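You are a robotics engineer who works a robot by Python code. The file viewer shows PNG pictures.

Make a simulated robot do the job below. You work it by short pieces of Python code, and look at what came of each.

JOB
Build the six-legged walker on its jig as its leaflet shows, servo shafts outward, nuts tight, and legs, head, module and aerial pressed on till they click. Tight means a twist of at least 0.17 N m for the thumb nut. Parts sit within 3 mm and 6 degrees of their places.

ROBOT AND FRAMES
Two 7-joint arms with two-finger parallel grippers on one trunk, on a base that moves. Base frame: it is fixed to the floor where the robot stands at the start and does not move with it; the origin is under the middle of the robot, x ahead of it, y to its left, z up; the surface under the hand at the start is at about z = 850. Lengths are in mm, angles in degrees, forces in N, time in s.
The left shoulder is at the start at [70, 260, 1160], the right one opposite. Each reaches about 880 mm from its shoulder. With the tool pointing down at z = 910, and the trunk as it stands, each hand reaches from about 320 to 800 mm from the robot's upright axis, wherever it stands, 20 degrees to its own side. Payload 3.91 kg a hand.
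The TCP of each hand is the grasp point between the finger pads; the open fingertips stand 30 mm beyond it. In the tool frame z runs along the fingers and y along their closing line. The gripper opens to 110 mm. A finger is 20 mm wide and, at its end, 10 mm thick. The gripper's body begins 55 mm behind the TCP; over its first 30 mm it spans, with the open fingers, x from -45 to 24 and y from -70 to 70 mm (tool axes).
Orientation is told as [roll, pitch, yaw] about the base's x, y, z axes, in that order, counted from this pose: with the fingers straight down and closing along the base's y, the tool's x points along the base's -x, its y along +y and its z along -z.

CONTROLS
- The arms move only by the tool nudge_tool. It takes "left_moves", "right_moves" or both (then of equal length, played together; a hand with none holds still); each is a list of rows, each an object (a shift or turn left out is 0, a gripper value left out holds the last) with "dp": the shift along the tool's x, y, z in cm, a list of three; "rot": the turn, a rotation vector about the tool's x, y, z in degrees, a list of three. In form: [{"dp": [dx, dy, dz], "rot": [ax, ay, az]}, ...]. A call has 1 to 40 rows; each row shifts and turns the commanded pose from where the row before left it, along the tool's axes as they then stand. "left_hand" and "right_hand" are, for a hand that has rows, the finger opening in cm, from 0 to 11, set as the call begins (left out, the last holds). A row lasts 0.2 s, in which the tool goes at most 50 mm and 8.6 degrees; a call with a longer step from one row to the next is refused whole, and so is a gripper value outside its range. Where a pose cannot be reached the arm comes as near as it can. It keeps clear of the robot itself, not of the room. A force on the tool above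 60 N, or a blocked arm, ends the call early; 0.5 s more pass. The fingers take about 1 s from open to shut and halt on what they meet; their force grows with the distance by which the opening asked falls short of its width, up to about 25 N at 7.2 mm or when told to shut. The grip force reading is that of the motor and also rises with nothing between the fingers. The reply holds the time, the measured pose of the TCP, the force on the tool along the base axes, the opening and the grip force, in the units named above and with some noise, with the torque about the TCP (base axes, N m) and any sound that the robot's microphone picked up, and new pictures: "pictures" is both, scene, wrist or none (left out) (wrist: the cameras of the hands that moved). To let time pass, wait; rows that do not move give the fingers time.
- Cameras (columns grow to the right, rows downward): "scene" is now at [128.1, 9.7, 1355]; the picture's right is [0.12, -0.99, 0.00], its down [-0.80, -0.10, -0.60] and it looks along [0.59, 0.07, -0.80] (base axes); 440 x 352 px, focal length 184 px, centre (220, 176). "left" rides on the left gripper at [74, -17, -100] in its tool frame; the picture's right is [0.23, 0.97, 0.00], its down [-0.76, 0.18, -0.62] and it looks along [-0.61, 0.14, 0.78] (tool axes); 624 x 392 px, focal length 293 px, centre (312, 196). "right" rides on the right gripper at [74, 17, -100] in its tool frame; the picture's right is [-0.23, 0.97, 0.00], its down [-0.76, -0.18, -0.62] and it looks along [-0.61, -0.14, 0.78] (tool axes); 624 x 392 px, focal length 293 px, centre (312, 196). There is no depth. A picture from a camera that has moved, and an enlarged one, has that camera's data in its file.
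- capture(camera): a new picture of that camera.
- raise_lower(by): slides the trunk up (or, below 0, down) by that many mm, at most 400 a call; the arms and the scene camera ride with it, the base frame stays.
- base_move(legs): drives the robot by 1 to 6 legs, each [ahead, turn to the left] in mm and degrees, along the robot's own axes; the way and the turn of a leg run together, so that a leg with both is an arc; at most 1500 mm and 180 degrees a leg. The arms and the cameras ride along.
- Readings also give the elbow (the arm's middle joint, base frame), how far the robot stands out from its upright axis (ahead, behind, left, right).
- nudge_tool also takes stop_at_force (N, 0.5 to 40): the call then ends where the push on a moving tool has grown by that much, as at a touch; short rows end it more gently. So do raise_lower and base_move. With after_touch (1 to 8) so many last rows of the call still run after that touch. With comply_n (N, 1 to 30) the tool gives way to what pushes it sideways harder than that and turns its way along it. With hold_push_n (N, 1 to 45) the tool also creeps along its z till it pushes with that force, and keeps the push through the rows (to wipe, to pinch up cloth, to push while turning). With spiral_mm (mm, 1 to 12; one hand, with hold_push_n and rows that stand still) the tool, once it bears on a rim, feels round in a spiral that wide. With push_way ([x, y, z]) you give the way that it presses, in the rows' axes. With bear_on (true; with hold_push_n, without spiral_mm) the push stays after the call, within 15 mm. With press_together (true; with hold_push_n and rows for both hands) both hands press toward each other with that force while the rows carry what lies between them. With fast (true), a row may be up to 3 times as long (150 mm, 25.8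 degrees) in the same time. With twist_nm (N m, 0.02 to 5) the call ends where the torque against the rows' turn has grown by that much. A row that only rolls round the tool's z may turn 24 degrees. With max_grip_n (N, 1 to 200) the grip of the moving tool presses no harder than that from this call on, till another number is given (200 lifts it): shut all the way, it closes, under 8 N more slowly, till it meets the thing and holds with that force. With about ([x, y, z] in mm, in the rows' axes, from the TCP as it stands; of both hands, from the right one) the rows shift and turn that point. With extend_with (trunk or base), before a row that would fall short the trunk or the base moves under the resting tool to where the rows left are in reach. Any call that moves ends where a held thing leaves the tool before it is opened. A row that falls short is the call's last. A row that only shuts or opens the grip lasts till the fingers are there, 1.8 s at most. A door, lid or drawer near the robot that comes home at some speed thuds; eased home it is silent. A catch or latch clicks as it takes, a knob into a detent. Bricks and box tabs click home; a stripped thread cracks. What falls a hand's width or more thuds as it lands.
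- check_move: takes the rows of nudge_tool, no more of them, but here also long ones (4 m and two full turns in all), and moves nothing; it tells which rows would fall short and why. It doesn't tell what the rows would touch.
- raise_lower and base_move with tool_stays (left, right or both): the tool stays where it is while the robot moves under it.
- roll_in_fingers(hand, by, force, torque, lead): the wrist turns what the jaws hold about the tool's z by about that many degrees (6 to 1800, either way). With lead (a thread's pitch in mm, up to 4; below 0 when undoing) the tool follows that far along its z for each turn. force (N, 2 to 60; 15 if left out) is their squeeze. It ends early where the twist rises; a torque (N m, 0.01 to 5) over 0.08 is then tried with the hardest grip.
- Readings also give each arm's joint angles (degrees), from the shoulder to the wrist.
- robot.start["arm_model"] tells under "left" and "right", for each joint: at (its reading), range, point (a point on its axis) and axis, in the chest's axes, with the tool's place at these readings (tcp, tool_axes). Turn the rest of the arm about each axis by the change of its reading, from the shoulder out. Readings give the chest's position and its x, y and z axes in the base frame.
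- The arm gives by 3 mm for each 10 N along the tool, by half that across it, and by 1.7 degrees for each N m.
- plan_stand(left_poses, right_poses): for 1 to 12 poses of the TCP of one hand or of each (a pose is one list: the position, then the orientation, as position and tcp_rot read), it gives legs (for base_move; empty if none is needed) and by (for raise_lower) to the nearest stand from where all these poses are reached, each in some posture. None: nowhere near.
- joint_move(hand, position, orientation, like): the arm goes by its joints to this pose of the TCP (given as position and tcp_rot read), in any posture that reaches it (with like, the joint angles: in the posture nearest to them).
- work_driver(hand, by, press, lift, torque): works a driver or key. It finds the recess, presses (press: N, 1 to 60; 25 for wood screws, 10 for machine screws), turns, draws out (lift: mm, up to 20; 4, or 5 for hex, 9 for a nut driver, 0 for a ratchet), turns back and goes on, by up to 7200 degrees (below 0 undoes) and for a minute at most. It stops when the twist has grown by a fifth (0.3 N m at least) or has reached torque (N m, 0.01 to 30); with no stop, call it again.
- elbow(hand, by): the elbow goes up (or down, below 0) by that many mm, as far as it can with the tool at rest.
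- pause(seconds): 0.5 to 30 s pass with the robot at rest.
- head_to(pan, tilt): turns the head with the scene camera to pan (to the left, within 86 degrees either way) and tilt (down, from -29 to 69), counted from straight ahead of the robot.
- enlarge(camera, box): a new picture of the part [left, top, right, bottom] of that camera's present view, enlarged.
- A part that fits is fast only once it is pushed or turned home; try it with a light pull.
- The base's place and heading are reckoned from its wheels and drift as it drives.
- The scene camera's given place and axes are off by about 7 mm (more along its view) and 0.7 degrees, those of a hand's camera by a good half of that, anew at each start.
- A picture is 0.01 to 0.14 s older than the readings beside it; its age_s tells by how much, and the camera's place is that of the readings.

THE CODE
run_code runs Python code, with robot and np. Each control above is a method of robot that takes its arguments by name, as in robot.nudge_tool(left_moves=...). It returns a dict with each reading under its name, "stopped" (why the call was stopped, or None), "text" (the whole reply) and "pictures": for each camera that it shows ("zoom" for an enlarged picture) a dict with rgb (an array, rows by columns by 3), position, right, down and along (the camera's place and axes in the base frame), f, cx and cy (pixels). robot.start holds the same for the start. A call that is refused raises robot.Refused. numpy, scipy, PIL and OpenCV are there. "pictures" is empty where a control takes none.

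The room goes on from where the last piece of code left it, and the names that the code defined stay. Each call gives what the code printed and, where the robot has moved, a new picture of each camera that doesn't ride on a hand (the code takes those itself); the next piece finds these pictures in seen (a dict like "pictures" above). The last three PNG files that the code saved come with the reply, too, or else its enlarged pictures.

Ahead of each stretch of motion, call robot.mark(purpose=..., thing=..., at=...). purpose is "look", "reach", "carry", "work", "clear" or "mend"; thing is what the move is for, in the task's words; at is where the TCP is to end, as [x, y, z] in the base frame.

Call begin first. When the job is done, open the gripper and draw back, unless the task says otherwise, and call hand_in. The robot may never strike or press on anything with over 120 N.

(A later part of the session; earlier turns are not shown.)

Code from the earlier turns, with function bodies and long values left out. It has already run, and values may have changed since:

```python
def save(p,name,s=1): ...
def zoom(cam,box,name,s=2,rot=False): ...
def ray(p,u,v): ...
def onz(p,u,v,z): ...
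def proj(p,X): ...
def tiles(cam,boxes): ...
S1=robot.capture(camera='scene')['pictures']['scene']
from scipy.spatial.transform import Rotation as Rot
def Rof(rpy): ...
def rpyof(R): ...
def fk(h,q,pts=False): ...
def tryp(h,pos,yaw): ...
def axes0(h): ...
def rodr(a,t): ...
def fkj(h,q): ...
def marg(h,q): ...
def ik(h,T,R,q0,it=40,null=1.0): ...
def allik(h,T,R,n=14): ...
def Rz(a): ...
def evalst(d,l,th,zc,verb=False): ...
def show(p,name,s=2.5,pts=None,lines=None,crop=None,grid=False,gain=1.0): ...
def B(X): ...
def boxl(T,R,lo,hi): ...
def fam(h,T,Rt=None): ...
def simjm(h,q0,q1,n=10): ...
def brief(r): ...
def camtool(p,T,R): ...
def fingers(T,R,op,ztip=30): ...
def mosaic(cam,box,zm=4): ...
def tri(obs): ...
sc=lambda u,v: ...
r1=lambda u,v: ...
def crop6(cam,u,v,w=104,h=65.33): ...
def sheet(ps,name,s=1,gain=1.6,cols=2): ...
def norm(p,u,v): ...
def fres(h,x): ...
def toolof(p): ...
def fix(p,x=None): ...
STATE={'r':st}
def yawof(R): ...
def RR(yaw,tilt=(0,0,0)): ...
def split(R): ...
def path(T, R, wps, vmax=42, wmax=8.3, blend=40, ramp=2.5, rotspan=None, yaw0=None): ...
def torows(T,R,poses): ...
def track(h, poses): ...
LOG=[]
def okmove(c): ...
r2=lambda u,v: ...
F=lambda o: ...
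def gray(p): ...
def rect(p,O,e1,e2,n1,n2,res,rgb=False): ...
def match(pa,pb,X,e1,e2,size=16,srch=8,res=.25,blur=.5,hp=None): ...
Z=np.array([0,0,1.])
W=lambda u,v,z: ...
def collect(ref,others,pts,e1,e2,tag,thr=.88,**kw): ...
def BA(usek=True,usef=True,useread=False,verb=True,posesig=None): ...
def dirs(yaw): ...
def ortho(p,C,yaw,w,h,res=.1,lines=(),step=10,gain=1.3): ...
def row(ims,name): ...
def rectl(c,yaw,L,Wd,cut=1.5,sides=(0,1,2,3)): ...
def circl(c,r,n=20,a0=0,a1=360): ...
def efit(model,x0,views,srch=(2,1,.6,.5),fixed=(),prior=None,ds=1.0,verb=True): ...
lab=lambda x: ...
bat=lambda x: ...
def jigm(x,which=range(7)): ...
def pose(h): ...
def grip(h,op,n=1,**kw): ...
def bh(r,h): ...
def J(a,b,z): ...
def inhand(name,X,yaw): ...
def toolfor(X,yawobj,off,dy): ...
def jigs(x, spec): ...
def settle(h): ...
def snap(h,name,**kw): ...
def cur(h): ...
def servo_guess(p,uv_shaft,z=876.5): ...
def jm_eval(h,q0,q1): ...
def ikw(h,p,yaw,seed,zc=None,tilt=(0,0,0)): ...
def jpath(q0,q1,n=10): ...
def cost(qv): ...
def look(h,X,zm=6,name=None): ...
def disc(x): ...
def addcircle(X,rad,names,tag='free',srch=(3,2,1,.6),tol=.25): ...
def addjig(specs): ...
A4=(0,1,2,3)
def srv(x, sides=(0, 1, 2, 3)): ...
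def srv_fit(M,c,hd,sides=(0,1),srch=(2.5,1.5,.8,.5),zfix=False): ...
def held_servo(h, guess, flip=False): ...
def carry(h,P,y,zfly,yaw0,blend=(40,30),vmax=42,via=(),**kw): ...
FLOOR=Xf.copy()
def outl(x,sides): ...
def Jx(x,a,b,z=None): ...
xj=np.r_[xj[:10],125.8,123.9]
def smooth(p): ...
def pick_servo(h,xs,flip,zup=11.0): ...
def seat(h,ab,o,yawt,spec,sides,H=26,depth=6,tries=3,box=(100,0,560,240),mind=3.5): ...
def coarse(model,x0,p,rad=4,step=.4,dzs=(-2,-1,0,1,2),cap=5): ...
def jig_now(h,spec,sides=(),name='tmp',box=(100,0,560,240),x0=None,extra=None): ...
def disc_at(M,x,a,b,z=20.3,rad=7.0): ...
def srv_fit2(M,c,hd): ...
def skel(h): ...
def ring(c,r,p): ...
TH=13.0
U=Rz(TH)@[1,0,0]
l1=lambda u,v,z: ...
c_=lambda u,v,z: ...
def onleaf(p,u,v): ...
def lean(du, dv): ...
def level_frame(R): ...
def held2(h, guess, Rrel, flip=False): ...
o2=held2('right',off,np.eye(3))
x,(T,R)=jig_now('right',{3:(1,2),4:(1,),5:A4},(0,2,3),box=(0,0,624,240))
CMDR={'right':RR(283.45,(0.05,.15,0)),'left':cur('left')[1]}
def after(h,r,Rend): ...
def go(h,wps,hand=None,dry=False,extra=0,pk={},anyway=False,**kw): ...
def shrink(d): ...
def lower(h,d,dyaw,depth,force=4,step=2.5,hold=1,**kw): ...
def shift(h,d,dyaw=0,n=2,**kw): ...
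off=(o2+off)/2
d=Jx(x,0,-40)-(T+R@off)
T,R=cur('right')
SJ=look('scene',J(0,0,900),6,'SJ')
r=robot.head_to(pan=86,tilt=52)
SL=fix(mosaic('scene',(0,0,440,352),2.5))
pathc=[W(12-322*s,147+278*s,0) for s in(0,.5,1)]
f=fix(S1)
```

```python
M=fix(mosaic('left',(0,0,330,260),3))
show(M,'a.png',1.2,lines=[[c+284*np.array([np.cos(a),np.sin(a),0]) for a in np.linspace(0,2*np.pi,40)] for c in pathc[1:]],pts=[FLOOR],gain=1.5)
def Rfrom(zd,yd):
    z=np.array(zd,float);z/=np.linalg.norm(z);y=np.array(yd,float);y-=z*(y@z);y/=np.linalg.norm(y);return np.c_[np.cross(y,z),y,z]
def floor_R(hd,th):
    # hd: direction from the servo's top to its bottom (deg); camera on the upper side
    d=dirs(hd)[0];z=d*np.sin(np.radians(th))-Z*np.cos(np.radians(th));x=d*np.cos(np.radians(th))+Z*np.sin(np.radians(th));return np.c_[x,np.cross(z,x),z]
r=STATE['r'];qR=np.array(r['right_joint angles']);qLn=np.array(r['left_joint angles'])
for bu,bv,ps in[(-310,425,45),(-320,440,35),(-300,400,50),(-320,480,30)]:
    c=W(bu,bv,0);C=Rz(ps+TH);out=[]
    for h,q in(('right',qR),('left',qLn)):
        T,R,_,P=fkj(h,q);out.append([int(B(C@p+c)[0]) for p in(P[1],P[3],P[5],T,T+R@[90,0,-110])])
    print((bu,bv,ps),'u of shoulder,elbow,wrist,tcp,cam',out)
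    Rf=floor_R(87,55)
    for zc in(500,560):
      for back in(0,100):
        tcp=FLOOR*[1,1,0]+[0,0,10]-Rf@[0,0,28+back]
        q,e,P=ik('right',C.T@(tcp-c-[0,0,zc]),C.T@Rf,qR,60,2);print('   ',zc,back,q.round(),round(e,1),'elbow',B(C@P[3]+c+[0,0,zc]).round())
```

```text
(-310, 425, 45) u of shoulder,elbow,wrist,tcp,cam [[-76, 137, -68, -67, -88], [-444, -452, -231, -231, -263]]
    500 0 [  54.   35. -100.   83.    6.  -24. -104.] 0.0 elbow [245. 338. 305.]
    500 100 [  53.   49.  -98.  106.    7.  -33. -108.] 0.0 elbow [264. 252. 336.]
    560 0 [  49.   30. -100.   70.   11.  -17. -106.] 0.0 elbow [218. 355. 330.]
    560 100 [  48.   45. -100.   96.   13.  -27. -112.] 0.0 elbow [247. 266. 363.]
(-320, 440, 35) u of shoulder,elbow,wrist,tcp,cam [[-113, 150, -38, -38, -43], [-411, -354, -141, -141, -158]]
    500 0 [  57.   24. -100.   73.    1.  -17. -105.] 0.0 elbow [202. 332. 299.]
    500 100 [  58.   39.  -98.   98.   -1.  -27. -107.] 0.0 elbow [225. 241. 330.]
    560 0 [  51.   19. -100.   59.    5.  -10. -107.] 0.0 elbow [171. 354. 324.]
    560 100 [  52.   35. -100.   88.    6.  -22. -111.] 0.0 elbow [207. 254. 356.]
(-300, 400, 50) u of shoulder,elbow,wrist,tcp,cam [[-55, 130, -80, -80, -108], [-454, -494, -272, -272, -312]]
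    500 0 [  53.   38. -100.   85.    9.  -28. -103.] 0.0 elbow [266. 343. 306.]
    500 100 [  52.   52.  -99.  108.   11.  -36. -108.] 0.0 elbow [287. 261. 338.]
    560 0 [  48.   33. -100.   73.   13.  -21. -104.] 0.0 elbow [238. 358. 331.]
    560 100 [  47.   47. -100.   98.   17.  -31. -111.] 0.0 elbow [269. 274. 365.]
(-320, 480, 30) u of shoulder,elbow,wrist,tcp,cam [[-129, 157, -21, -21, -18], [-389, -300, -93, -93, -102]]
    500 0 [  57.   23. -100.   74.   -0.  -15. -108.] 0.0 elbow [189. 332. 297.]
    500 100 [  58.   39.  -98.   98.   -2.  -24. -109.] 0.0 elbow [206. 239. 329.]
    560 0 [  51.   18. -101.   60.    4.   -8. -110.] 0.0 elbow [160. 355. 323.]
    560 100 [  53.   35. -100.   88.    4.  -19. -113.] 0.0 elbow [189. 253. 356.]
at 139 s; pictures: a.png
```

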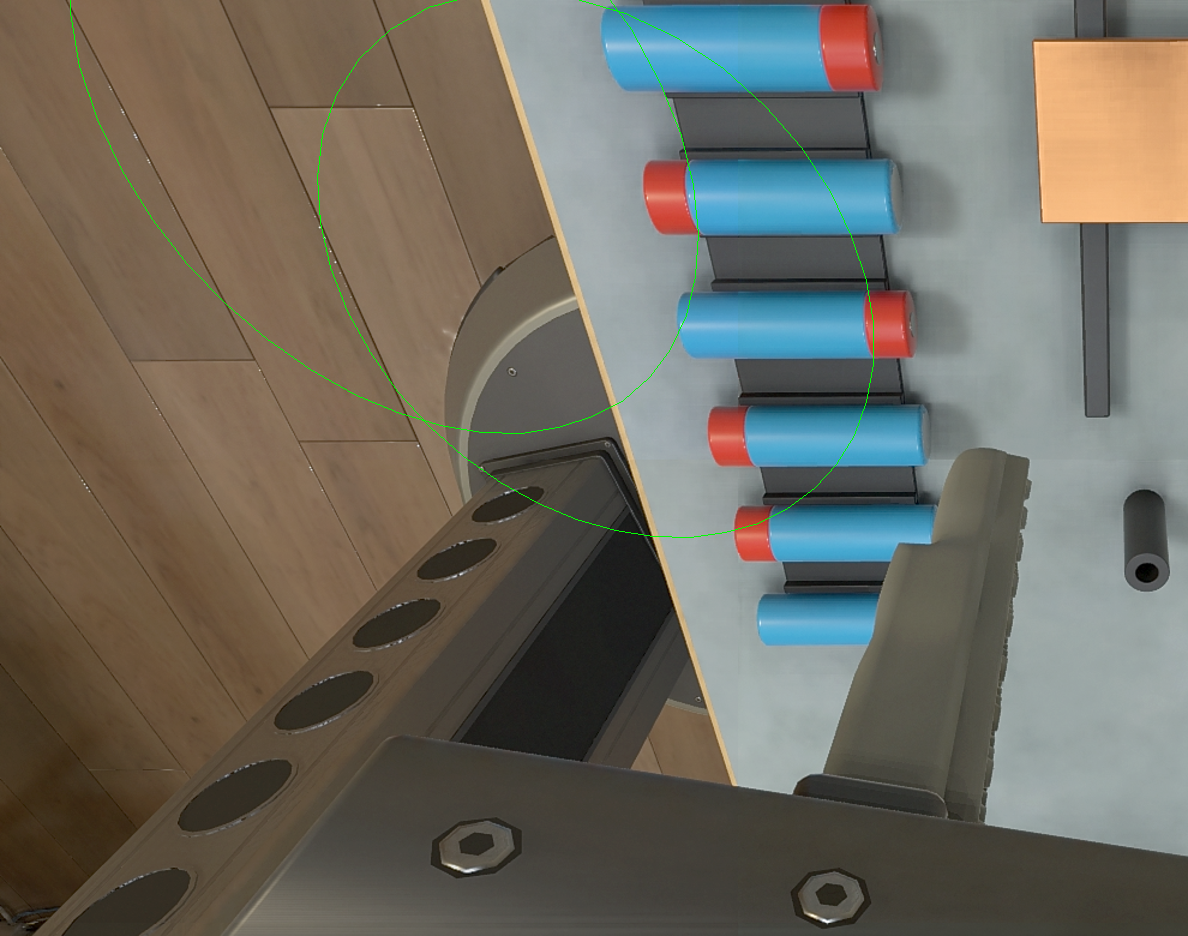

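```python
for z in(150,200,250,300,350): print(z,[round(np.linalg.norm(onz(M,u/1.2,v/1.2,z)[:2]-[-20.5,145.7])) for u,v in[(460,450),(500,340),(575,297),(705,713),(446,400),(500,268)]])
def legs_to(xy,hd,back):
    x,y,h=STATE['r']['robot x, y, heading'];d=np.array(xy[:2])-[x,y];a=np.degrees(np.arctan2(d[1],d[0]));L=np.linalg.norm(d)
    if back: a+=180;L=-L
    w=lambda t:float((t+180)%360-180)
    return [[0,round(w(a-h),1)],[round(float(L),1),0],[0,round(w(hd-a),1)]]
HOME=STATE['r']['robot x, y, heading']
lg=legs_to(W(-310,425,0),58,True);print(lg)
robot.mark(purpose='mend',thing='dropped servo on the floor',at=[84,790,30])
r=robot.base_move(legs=lg);STATE['r']=r;brief(r)
r=robot.head_to(pan=-15,tilt=58);STATE['r']=r;print(r['robot x, y, heading'])
S=fix(mosaic('scene',(0,0,440,352),2.5));show(S,'a.png',1.1,pts=[FLOOR],gain=1.2)
for h in('left','right'): print(h,np.array([B(p) for p in skel(h)]).round().tolist())
```

```text
150 [291, 258, 231, 329, 297, 287]
200 [263, 248, 233, 282, 274, 283]
250 [239, 242, 239, 236, 255, 281]
300 [219, 241, 249, 190, 242, 284]
350 [206, 244, 261, 145, 233, 290]
[[0, -51.7], [-426.3, 0], [0, 85.8]]
t=148.2 stop=None
 l p=[-449.0, 941.4, 1059.8] rot=[0.1, -0.3, -56.0] F=[-0.5, -0.1, -0.4] M=[0.01, -0.01, 0.02] open=31.1 gf=0.1 q=[108, 49, -121, 114, -70, 4, 38]
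 r p=[-216.6, 650.5, 1028.4] rot=[0.2, 0.0, -64.2] F=[-1.0, 0.7, 0.3] M=[-0.01, -0.02, -0.01] open=31.4 gf=0.0 q=[98, -6, -109, 118, -69, -2, -26]
 chest=[-398.4, 355.9, 1340.5]
[-397.5, 356.2, 57.4]
left [[-389.0, 618.0, 1341.0], [-440.0, 669.0, 1341.0], [-450.0, 780.0, 1364.0], [-445.0, 1043.0, 1407.0], [-226.0, 1013.0, 1329.0], [-224.0, 1018.0, 1252.0], [-224.0, 1018.0, 1197.0], [-224.0, 1017.0, 1062.0]]
right [[-125.0, 351.0, 1341.0], [-74.0, 299.0, 1341.0], [-3.0, 386.0, 1356.0], [142.0, 609.0, 1382.0], [-62.0, 686.0, 1297.0], [-63.0, 683.0, 1220.0], [-63.0, 683.0, 1165.0], [-63.0, 683.0, 1030.0]]
at 150 s; pictures: scene, a.png
```

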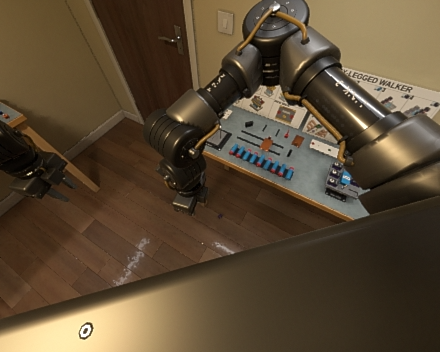

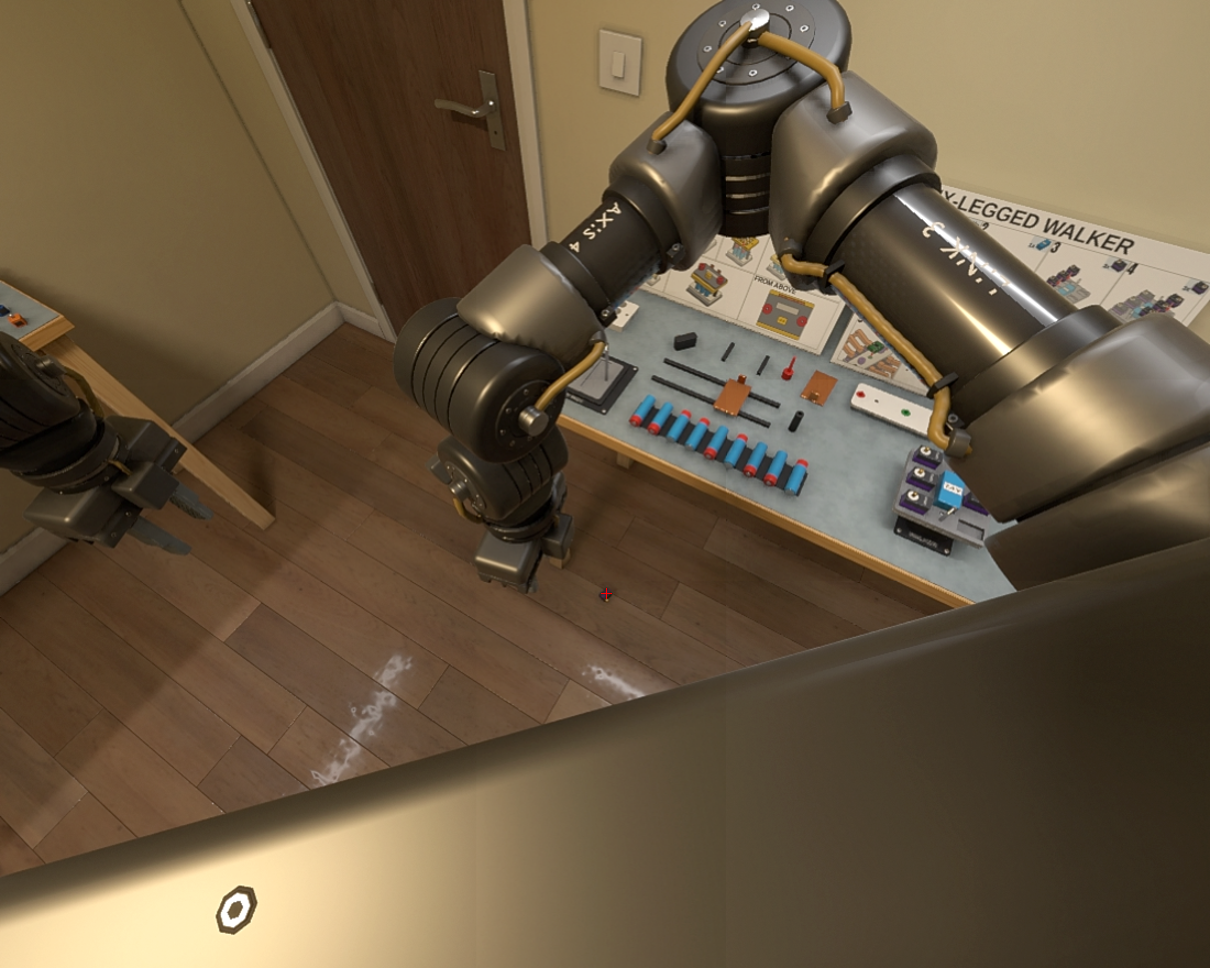

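```python
e=[B(onz(S,u/1.1,v/1.1,848)) for u,v in[(575,422),(700,479),(960,598)]];print(e)
assert min(p[0] for p in e)>228
r=robot.raise_lower(by=-400);STATE['r']=r;print(r['stopped'],r['chest position'])
assert r['stopped'] is None
r=robot.raise_lower(by=-310);STATE['r']=r;brief(r)
S=fix(mosaic('scene',(0,0,440,352),2.5));show(S,'a.png',1.1,pts=[FLOOR],gain=1.2)
Zf=look('scene',FLOOR,6);row([ortho(Zf,FLOOR*[1,1,0]+[0,0,20],0,100,100,.125,gain=1.6)],'b.png')
```

```text
[array([236.84, 824.94, 848.  ]), array([238.95, 591.96, 848.  ]), array([241.87, 196.71, 848.  ])]
None [-397.7, 354.5, 940.9]
t=160.7 stop=None
 l p=[-447.9, 941.3, 351.7] rot=[0.1, -0.2, -56.0] F=[0.0, -0.7, 0.8] M=[0.05, -0.04, 0.0] open=31.1 gf=0.1 q=[108, 49, -121, 114, -70, 4, 38]
 r p=[-216.5, 651.9, 318.2] rot=[0.2, 0.0, -64.2] F=[0.5, 0.4, -0.1] M=[-0.03, 0.01, -0.03] open=31.4 gf=0.1 q=[98, -6, -109, 118, -69, -2, -26]
 chest=[-397.8, 354.6, 630.2]
at 161 s; pictures: scene, a.png, b.png
```

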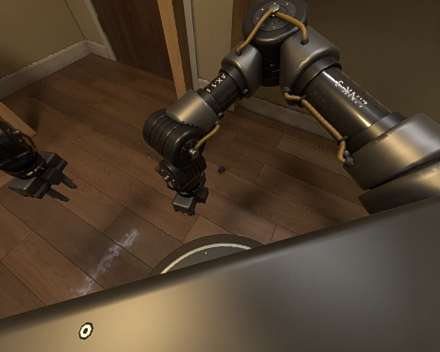

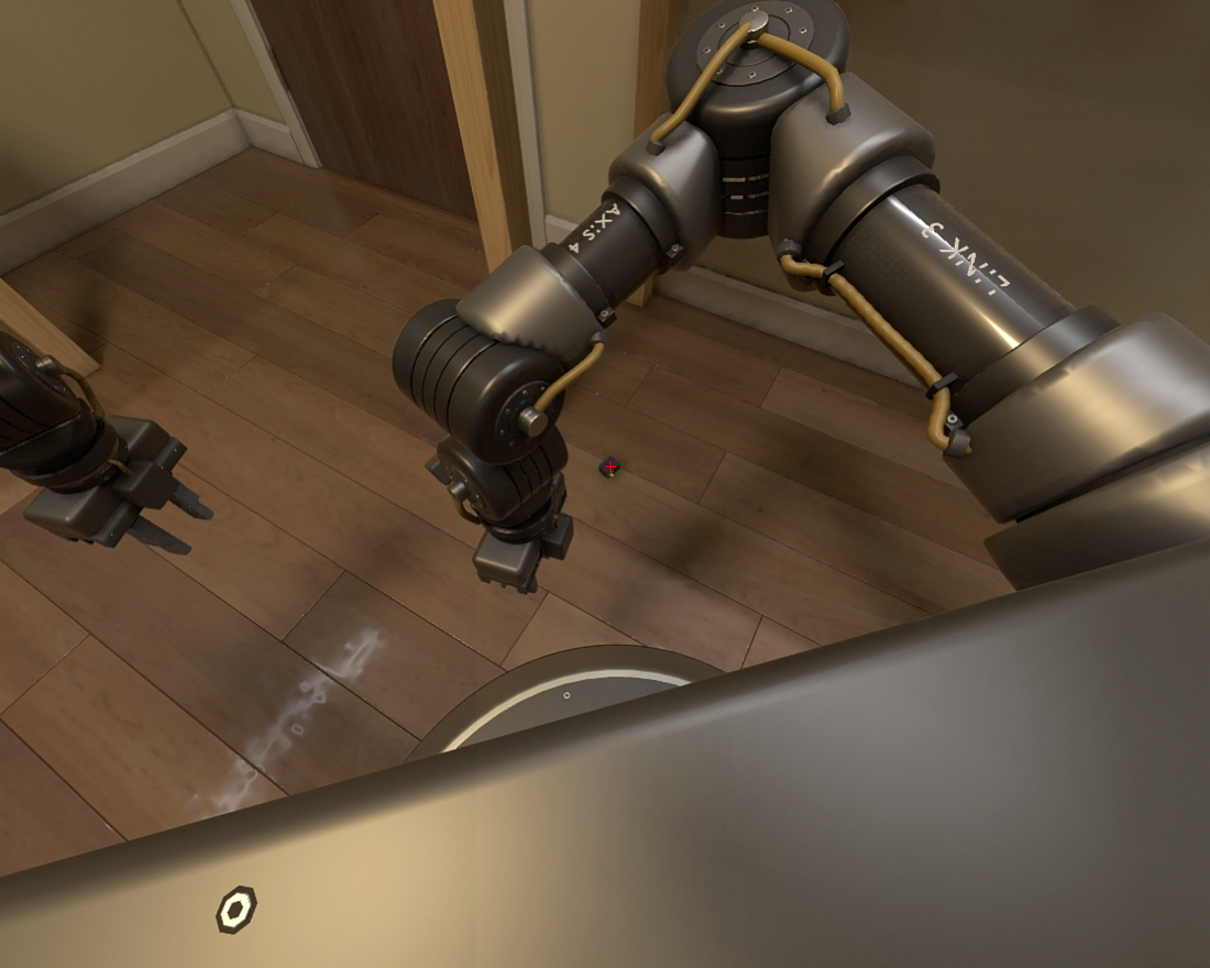

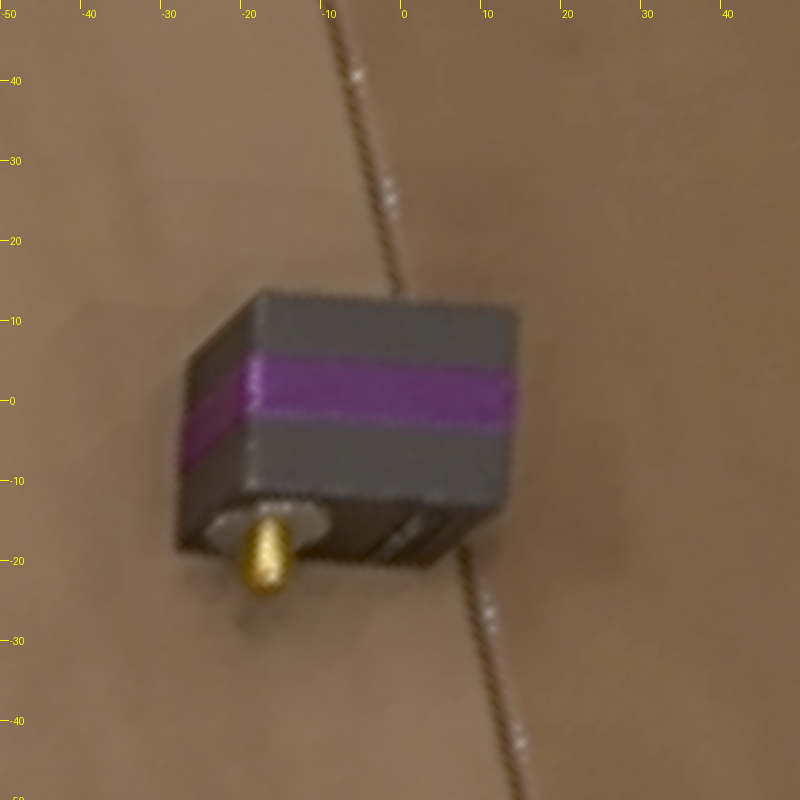

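```python
for h in CMDR: CMDR[h]=cur(h)[1]
print('skirting',B(onz(S,700/1.1,305/1.1,0)),B(onz(S,900/1.1,386/1.1,0)))
FC=np.array([81.3,807.8,10.]);Rf=floor_R(86.4,55);yf,tf=split(Rf);yf%=360;print(yf,tf)
G=FC+[0,0,.7]-Rf@[0,0,28];PG=G+[0,0,40]-Rf@[0,0,20]
T,R=cur('right');y0=yawof(R)%360
wp=[(T+[110,25,-15],y0-8,tf*.25),(PG+[0,0,100],yf,tf)]
poses=path(T,R,wp,yaw0=y0,blend=80);r=STATE['r'];C=np.array(r['chest axes']).T;c=np.array(r['chest position']);q=np.array(r['right_joint angles'])
for t,Rm in poses:
    q,e,P=ik('right',C.T@(t-c),C.T@Rm,q,10,1);print(B(C@P[3]+c).round()[[0,2]].tolist(),end=' ')
print()
go('right',wp,dry=True,pk=dict(yaw0=y0,blend=80))
r=go('right',wp,hand=56,pk=dict(yaw0=y0,blend=80,vmax=35));bh(r,'right');print(B(r['right_elbow']))
assert r['stopped'] is None
M=look('right',FC,3);show(M,'a.png',1.6,pts=[FC+[0,0,10]],gain=1.4)
```

```text
skirting [794.59 817.44   0.  ] [772.08 330.64   0.  ]
266.40000000000003 [54.89 -3.45  0.  ]
[143.0, 685.0] [158.0, 691.0] [187.0, 689.0] [216.0, 674.0] [244.0, 646.0] [267.0, 608.0] [281.0, 566.0] [283.0, 528.0] [276.0, 495.0] [269.0, 476.0] [266.0, 467.0] 
11 rows; ik err 0.0 end [  61.   38. -110.   92.   11.  -29.  -99.] minmarg [69. 18. 26. 22. 19. 72. 73.]
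every row is in reach
t=163.8 r p=[76.9, 765.8, 178.1] rot=[0.4, 54.9, -93.3] F=[0.5, -1.4, -0.6] M=[0.04, 0.0, 0.02] open=56.3 gf=0.1 q=[64, 37, -117, 92, 14, -31, -97] cz=631.7
[270.81 347.49 479.6 ]
at 164 s; pictures: scene, a.png
```

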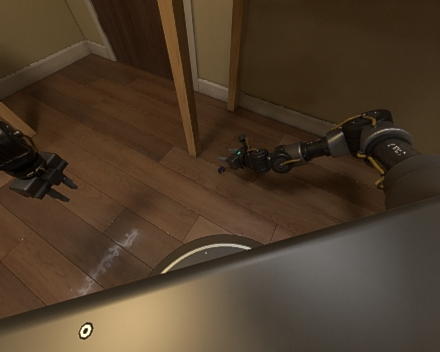

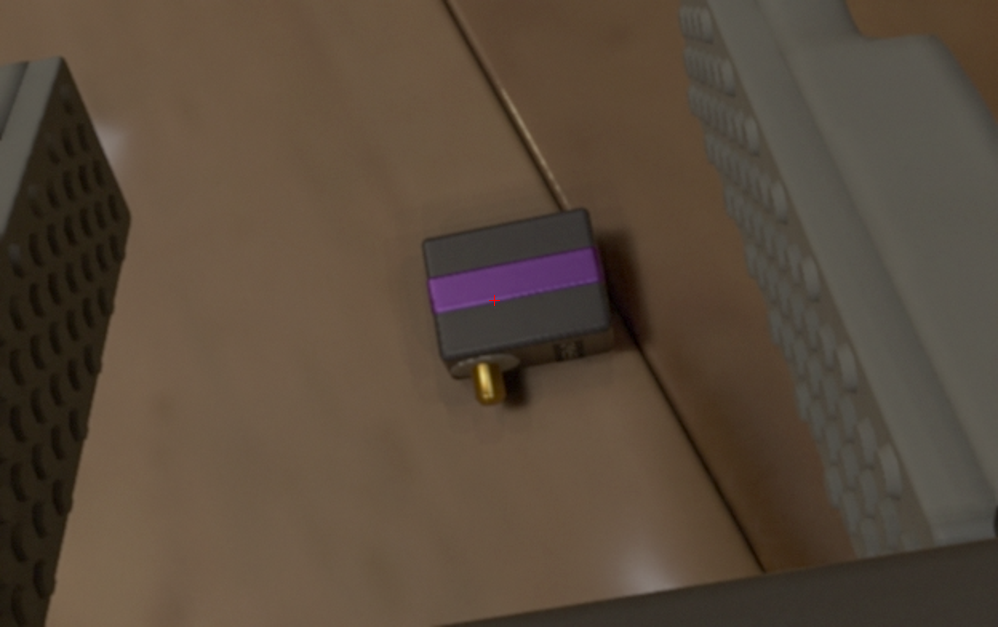

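```python
Mhi=M
r=robot.raise_lower(by=-105);STATE['r']=r;bh(r,'right')
M=look('right',FC+[4,0,10],3.5)
side=lambda x:rectl(x[:3],x[3],x[4],x[5],2.5)
band=lambda x:rectl(np.array(x[:3])+dirs(x[3])[0]*x[6],x[3],x[7],34,2,(0,2))
x0=np.array([*(FC+[4.5,1,9.5]),86.4,25.5,33.5,1.5,8])
for p in(Mhi,M):
    xx=coarse(side,x0,p,rad=6,step=.5,dzs=(-3,0,3));xx=efit(side,xx,[p],srch=(1,.6,.4),fixed=(4,5,6,7))
xF=efit(side,xx,[Mhi,M],srch=(1,.6,.4),fixed=(6,7))
show(M,'a.png',1.6,lines=side(xx),gain=1.4);print(M['tool'][0],rpyof(M['tool'][1]))
```

```text
t=165.7 r p=[76.3, 765.8, 74.5] rot=[0.4, 54.9, -93.3] F=[-0.6, 0.4, -0.2] M=[0.01, -0.02, 0.0] open=56.3 gf=0.0 q=[65, 37, -118, 92, 14, -31, -96] cz=525.3
fit [ 85.27 813.11  11.53  86.55  25.5   33.5    1.5    8.  ] n,med [(92, 0.04)]
fit [ 85.72 812.61  14.11  86.61  25.5   33.5    1.5    8.  ] n,med [(95, 0.04)]
fit [ 85.51 811.7   15.94  86.52  25.16  33.46   1.5    8.  ] n,med [(82, 0.07), (91, 0.05)]
[ 78.41 766.68  72.76] [  0.45  55.01 -93.32]
at 166 s; pictures: scene, a.png
```

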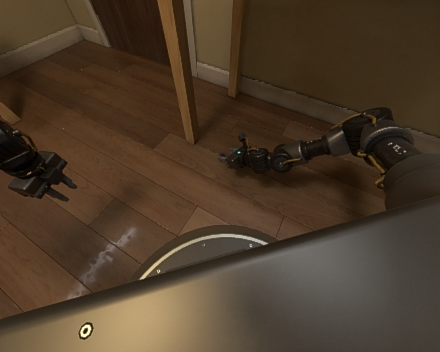

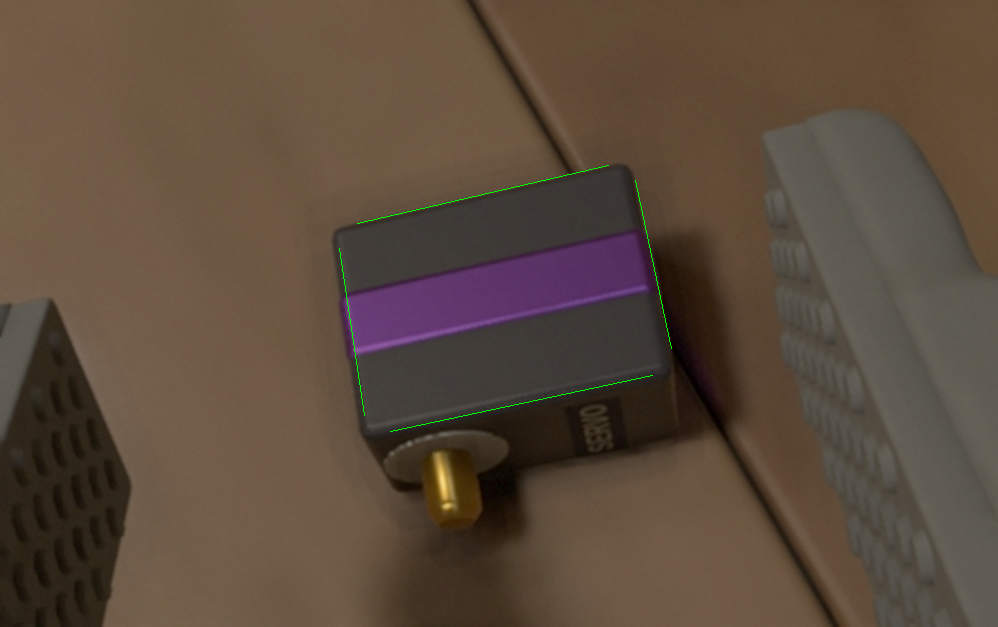

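```python
FC=np.array([85.5,811.5,7.0]);Rf=floor_R(86.55,55);yf,tf=split(Rf);yf%=360
G=FC-Rf@[-4.5,0,28.5];print(G)
r=go('right',[(G+[0,-6,18],yf,tf),(G,yf,tf)],pk=dict(vmax=15,ramp=1.5,yaw0=yf),stop_at_force=5);bh(r,'right')
M=look('right',FC+[0,0,10],3);xx=coarse(side,[*(FC+[0,0,9]),86.55,25.2,33.5],M,rad=4,step=.5);xx=efit(side,xx,[M],srch=(1,.6,.4),fixed=(4,5));T,R=M['tool'];print(R.T@(xx[:3]-[0,0,9]-T))
show(M,'a.png',1.6,lines=side(xx),gain=1.4)
```

```text
[ 84.25 790.77  27.03]
t=168.2 r p=[80.9, 789.5, 26.5] rot=[0.3, 54.9, -93.3] F=[-0.2, -0.3, 0.3] M=[0.0, -0.04, 0.0] open=56.3 gf=0.0 q=[60, 31, -117, 79, 15, -24, -95] cz=525.3
fit [ 85.94 812.8   13.52  86.65  25.2   33.5 ] n,med [(90, 0.04)]
[-4.83  0.74 31.94]
at 168 s; pictures: scene, a.png
```

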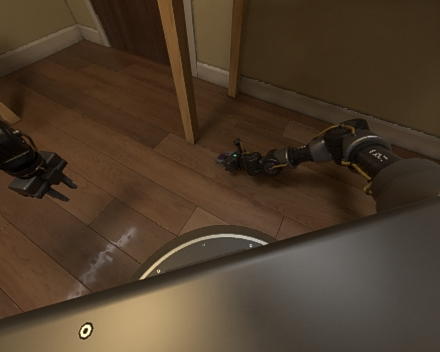

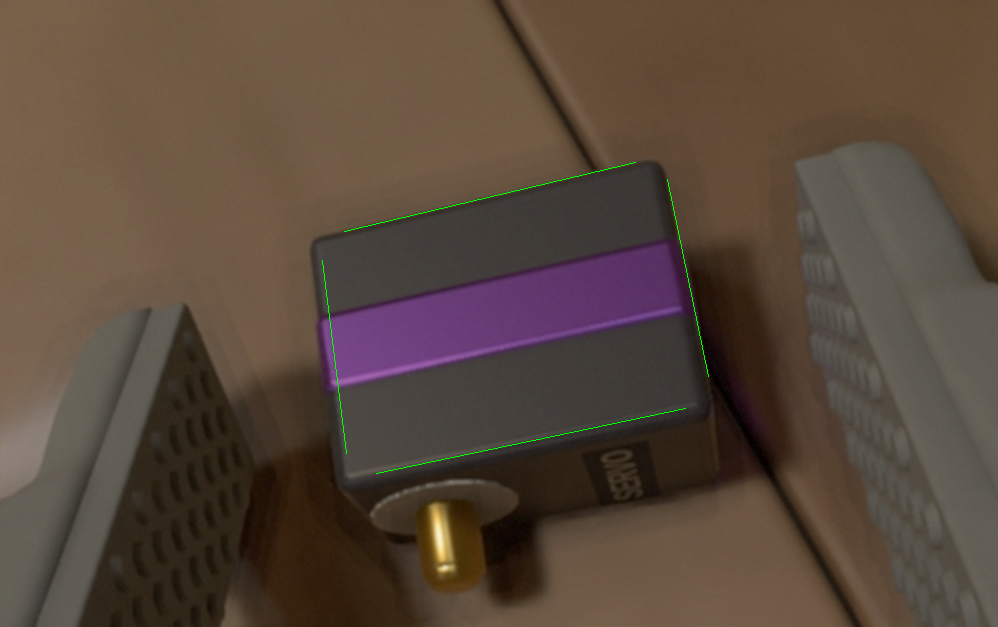

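```python
r=grip('right',0,max_grip_n=14);bh(r,'right')
M=look('right',FC+[0,0,10],3);xx=efit(lambda x:rectl(x[:3],x[3],x[4],x[5],2.5,(0,2)),[85.3,812,16,86.65,25.2,33.5],[M],srch=(1.5,1,.6,.4),fixed=(0,2,5));T,R=M['tool'];oF=R.T@(xx[:3]-[0,0,9]-T);oF[1]=0;print(oF)
# servo frame (like a tool frame: x=-heading, z=down) in the tool
dn=dirs(xx[3])[0];hdg=dirs(xx[3]+90)[0];RrelF=R.T@np.c_[-hdg,np.cross(dn,-hdg),dn]
show(M,'b.png',1.2,gain=1.4);Mg=M
r=go('right',[(T+[0,-8,35],yf,tf)],pk=dict(vmax=12,ramp=2,yaw0=yf));bh(r,'right')
M=look('right',cur('right')[0]+cur('right')[1]@oF+[0,0,10],3);show(M,'a.png',1.2,gain=1.4)
```

```text
t=169.7 r p=[80.9, 789.4, 26.4] rot=[0.3, 54.9, -93.3] F=[0.5, 0.4, -0.6] M=[0.01, 0.02, -0.01] open=33.2 gf=12.3 q=[60, 31, -117, 79, 15, -24, -95] cz=525.3
fit [ 85.3  811.43  16.    86.69  24.61  33.5 ] n,med [(58, 0.02)]
[-3.38  0.   29.4 ]
t=171.1 r p=[82.7, 782.3, 63.0] rot=[-0.3, 55.2, -93.9] F=[0.5, 0.6, -0.9] M=[-0.02, -0.01, -0.01] open=33.1 gf=14.6 q=[64, 35, -116, 87, 13, -28, -95] cz=525.3
at 171 s; pictures: scene, b.png, a.png
```

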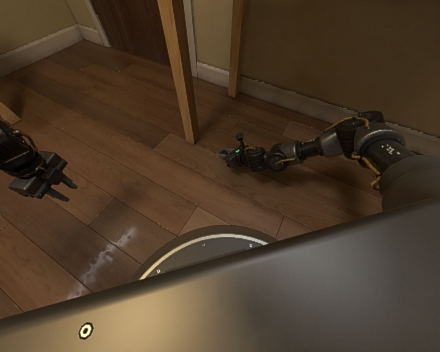

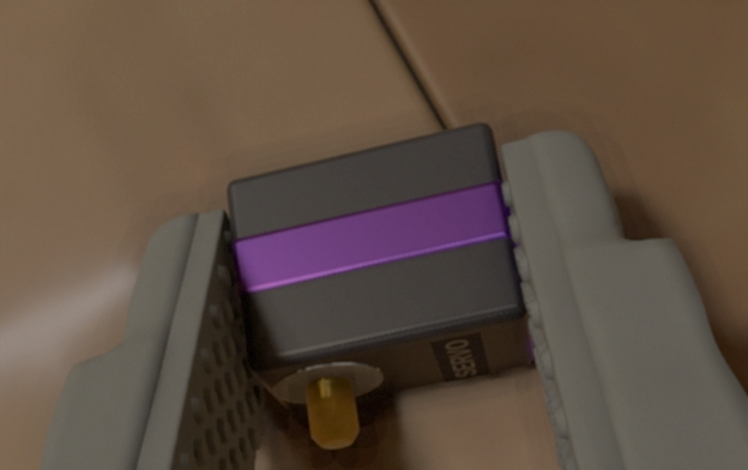

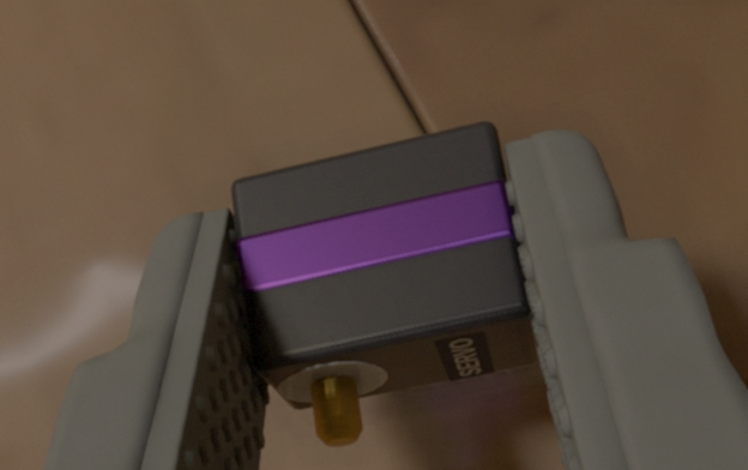

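```python
Jb=lambda a,b,z:tuple(B(J(a,b,z)))
tasks=[('left','head',(508,748,890)),('left','aer',(529,547,885)),('left','cover',(535,335,885)),('left','mid',Jb(0,0,945)),('left','hd',Jb(-78,0,955)),('left','hdup',Jb(-78,0,1010)),('left','ae',Jb(78,0,955)),
('right','n2',(385,-677,883)),('right','n1',(432,12,885)),('right','mod',(666,-156,880)),('right','leg1',(600,58,945)),('right','regr',(400,130,888)),('right','nutN',Jb(-50,0,950)),('right','lLn',Jb(-45,52,950)),('right','lLnup',Jb(-45,52,1020)),('right','lLf',Jb(45,52,950))]
print([t[1] for t in tasks])
for d,l,th in[(12,147,11),(10,140,15),(0,140,16),(0,150,15),(-10,150,15)]:
    for zc in(1290,1340):print((d,l,th,zc),evalst(d,l,th,zc))
d,l,th=0,148,15;c=W(d,l,1340);C=Rz(th+TH)
for s in(-60,-90,-120,-150):
    hdg=s+90+TH;Rt=RR(hdg)@RrelF.T;Tt=W(390,120,861)-Rt@oF
    best=min([ik('right',C.T@(Tt-c),C.T@Rt,[85,10,-120,110,-40,-10,a],60,2) for a in(-100,0,100)],key=lambda t:t[1])
    print(s,hdg,np.round(split(Rt)[0]),split(Rt)[1].round(),best[0].round(),round(best[1],1),'cam',B(Tt+Rt@[90,17,-105]).round())
```

```text
['head', 'aer', 'cover', 'mid', 'hd', 'hdup', 'ae', 'n2', 'n1', 'mod', 'leg1', 'regr', 'nutN', 'lLn', 'lLnup', 'lLf']
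(12, 147, 11, 1290) [22 24 23 22 11  6 23 22 22 24 23 23  7  2  3  7]
(12, 147, 11, 1340) [26 26 24 23 16 10 23 15 23 27 24 23  8  2  2  7]
(10, 140, 15, 1290) [22 23 23 20 14  9 19 29 19 24 23 23 10  5  6 11]
(10, 140, 15, 1340) [16 25 22 20 17 13 19 22 23 27 24 23 10  5  5 10]
(0, 140, 16, 1290) [16 23 20 19 16 12 18 27 20 24 22 23 11  7  7 12]
(0, 140, 16, 1340) [ 3 25 19 19 17 16 18 16 23 27 24 23 12  7  7 12]
(0, 150, 15, 1290) [22 23 20 19 16 12 18 21 20 24 22 23 12  7  8 12]
(0, 150, 15, 1340) [13 25 19 19 16 16 17 -5 24 27 24 23 12  7  7 12]
(-10, 150, 15, 1290) [16 23 19 19 16 14 17 19 22 24 22 23 13  8  8 13]
(-10, 150, 15, 1340) [  4  25  17  19  17  16  17 -19  24  27  24  23  13   8   8  12]
-60 43.0 133.0 [25. 24.  0.] [  63.   42. -103.  108.  -41.   -2.   41.] 0.0 cam [453. -21. 917.]
-90 13.0 103.0 [34.  8.  0.] [  55.   48. -101.  119.  -28.  -25.   60.] 0.0 cam [374. -34. 917.]
-120 -17.0 73.0 [ 34. -10.   0.] [ 45.  46. -99. 127. -14. -53.  73.] 0.0 cam [299.  -5. 917.]
-150 -47.0 43.0 [ 24. -25.   0.] [  48.   34. -102.  128.  -35.  -82.  124.] 0.0 cam [249.  57. 917.]
at 171 s; pictures: none, as the robot has not moved
```

```python
r=robot.raise_lower(by=105);STATE['r']=r;bh(r,'right');assert r['stopped'] is None
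Rset=RR(13)@RrelF.T;Rt=Rz(57.4-28)@Rset;yt,tt=split(Rt)
r=STATE['r'];C=np.array(r['chest axes']).T;c=np.array(r['chest position'])
Tt=c+C@[345,105,-270]
T,R=cur('right');y0,t0=split(R);y0%=360
wp=[(T+[-60,-25,130],y0-25,t0*.75+tt*.25),(Tt,yt,tt)]
poses=path(T,R,wp,yaw0=y0,blend=80,vmax=30);q=np.array(r['right_joint angles'])
for t,Rm in poses:
    q,e,P=ik('right',C.T@(t-c),C.T@Rm,q,10,1);print(B(C@P[3]+c).round()[[0,2]].tolist(),end=' ')
print(yt,tt)
go('right',wp,dry=True,pk=dict(yaw0=y0,blend=80,vmax=30));
```

```text
t=173.0 r p=[83.0, 781.0, 166.5] rot=[-0.3, 55.2, -93.8] F=[-0.4, 1.1, -0.3] M=[-0.01, 0.01, -0.02] open=33.1 gf=15.1 q=[64, 35, -118, 87, 14, -28, -94] cz=629.1
[267.0, 474.0] [270.0, 480.0] [276.0, 491.0] [281.0, 503.0] [285.0, 514.0] [287.0, 522.0] [287.0, 528.0] [286.0, 531.0] [283.0, 534.0] [279.0, 537.0] [274.0, 541.0] [268.0, 548.0] [261.0, 556.0] [251.0, 566.0] [241.0, 577.0] [229.0, 588.0] [215.0, 598.0] [201.0, 607.0] [186.0, 614.0] [177.0, 620.0] [173.0, 624.0] 132.51379455681183 [25.66 23.99  0.  ]
21 rows; ik err 0.0 end [  90.    0. -101.  124.  -54.  -31.  130.] minmarg [80. 23. 32. 18. 27. 74. 42.]
every row is in reach
at 173 s; pictures: scene
```

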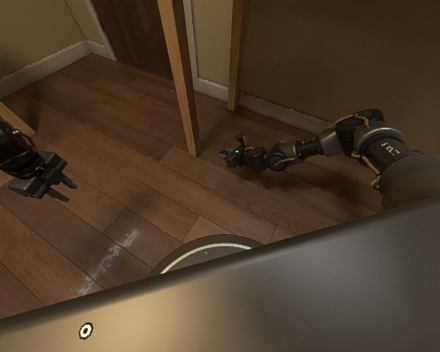

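```python
Tt=c+C@[345,160,-265]
wp=[(T+[-60,-25,130],y0-25,t0*.75+tt*.25),(Tt,yt,tt)]
go('right',wp,dry=True,pk=dict(yaw0=y0,blend=80,vmax=30));
r=go('right',wp,pk=dict(yaw0=y0,blend=80,vmax=30));bh(r,'right');print(np.array([B(p) for p in skel('right')]).round().tolist())
M=look('right',cur('right')[0]+cur('right')[1]@oF,3);show(M,'a.png',1.2,gain=1.4)
if r['stopped'] is None and B(r['right_elbow'])[0]<148:
    r=robot.raise_lower(by=400);STATE['r']=r;bh(r,'right')
    if r['stopped'] is None:
        r=robot.raise_lower(by=1300-r['chest position'][2]);STATE['r']=r;brief(r)
```

```text
21 rows; ik err 0.0 end [ 89.  -7. -99. 116. -56. -29. 130.] minmarg [81. 16. 32. 22. 26. 73. 42.]
every row is in reach
t=177.7 r p=[-350.1, 730.9, 364.5] rot=[0.5, -35.3, 132.5] F=[0.3, 0.0, -1.0] M=[-0.03, 0.0, -0.01] open=33.1 gf=14.7 q=[82, -7, -91, 115, -66, -31, 128] cz=626.7
[[-126.0, 350.0, 627.0], [-75.0, 298.0, 627.0], [-5.0, 387.0, 612.0], [133.0, 612.0, 578.0], [-86.0, 695.0, 587.0], [-122.0, 695.0, 519.0], [-138.0, 722.0, 474.0], [-178.0, 789.0, 363.0]]
t=184.1 r p=[-350.5, 730.1, 764.0] rot=[0.5, -35.1, 132.5] F=[-0.3, -1.0, 0.6] M=[-0.03, 0.02, 0.03] open=33.1 gf=15.4 q=[83, -7, -91, 115, -66, -31, 129] cz=1026.3
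t=188.5 stop=None
 l p=[-447.9, 940.8, 1023.0] rot=[0.1, -0.3, -56.0] F=[0.3, -0.7, 0.0] M=[-0.02, 0.01, 0.03] open=31.1 gf=0.1 q=[108, 49, -121, 114, -70, 4, 38]
 r p=[-351.8, 730.0, 1037.4] rot=[0.5, -35.1, 132.5] F=[0.3, 0.5, 0.5] M=[-0.03, 0.0, 0.0] open=33.1 gf=14.3 q=[82, -7, -92, 115, -65, -31, 128]
 chest=[-398.0, 355.3, 1303.0]
at 189 s; pictures: scene, a.png
```

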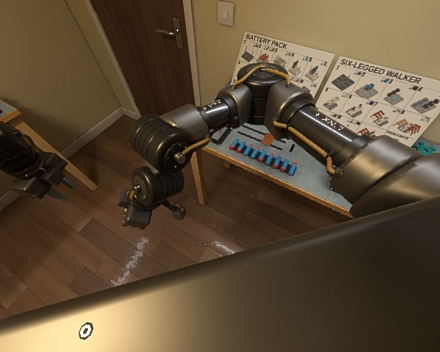

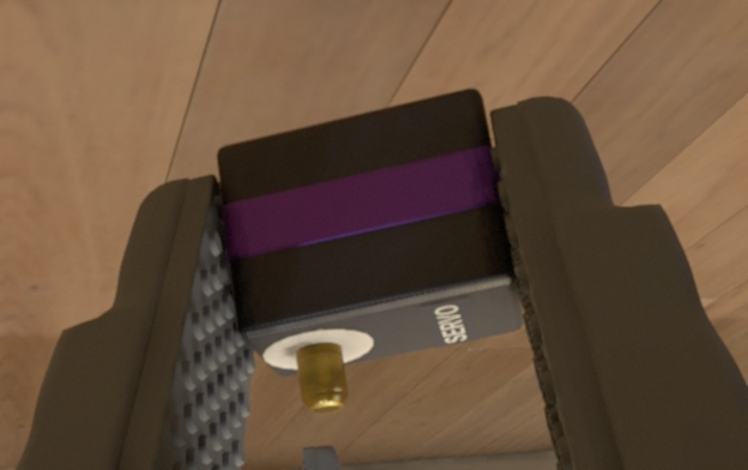

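```python
lg=legs_to(W(2,147,0),28,False);print(lg)
r=robot.base_move(legs=lg);STATE['r']=r;brief(r)
r=robot.head_to(pan=0,tilt=58);STATE['r']=r;print(r['robot x, y, heading'])
for h in CMDR: CMDR[h]=cur(h)[1]
S=fix(mosaic('scene',(0,125,440,285),4));show(S,'a.png',1,lines=jigs(xj,{i:A4 for i in range(6)}))
M=snap('right','R13',box=(0,0,624,260),zm=2);show(M,'b.png',1,lines=jigs(xj,{i:A4 for i in range(6)}))
```

```text
[[0, -87.5], [423.6, 0], [0, 58.1]]
t=197.6 stop=None
 l p=[208.8, 681.2, 1023.7] rot=[0.1, -0.2, -85.0] F=[-0.4, 0.3, 0.5] M=[-0.03, 0.01, 0.01] open=31.1 gf=0.1 q=[108, 49, -120, 114, -70, 4, 38]
 r p=[192.4, 449.4, 1039.2] rot=[0.5, -35.1, 103.7] F=[-0.6, 0.1, -0.4] M=[0.0, 0.03, -0.01] open=33.1 gf=14.6 q=[83, -7, -91, 115, -65, -31, 128]
 chest=[-29.7, 145.8, 1303.0]
[-28.7, 144.1, 28.9]
R13 cam-tool [ 192.5  452.  1037.8] [  0.55 -35.09 103.69] minus reading [ 0.2  2.5 -1.4] [ 0.15  0.01 -0.01]
at 199 s; pictures: scene, a.png, b.png
```

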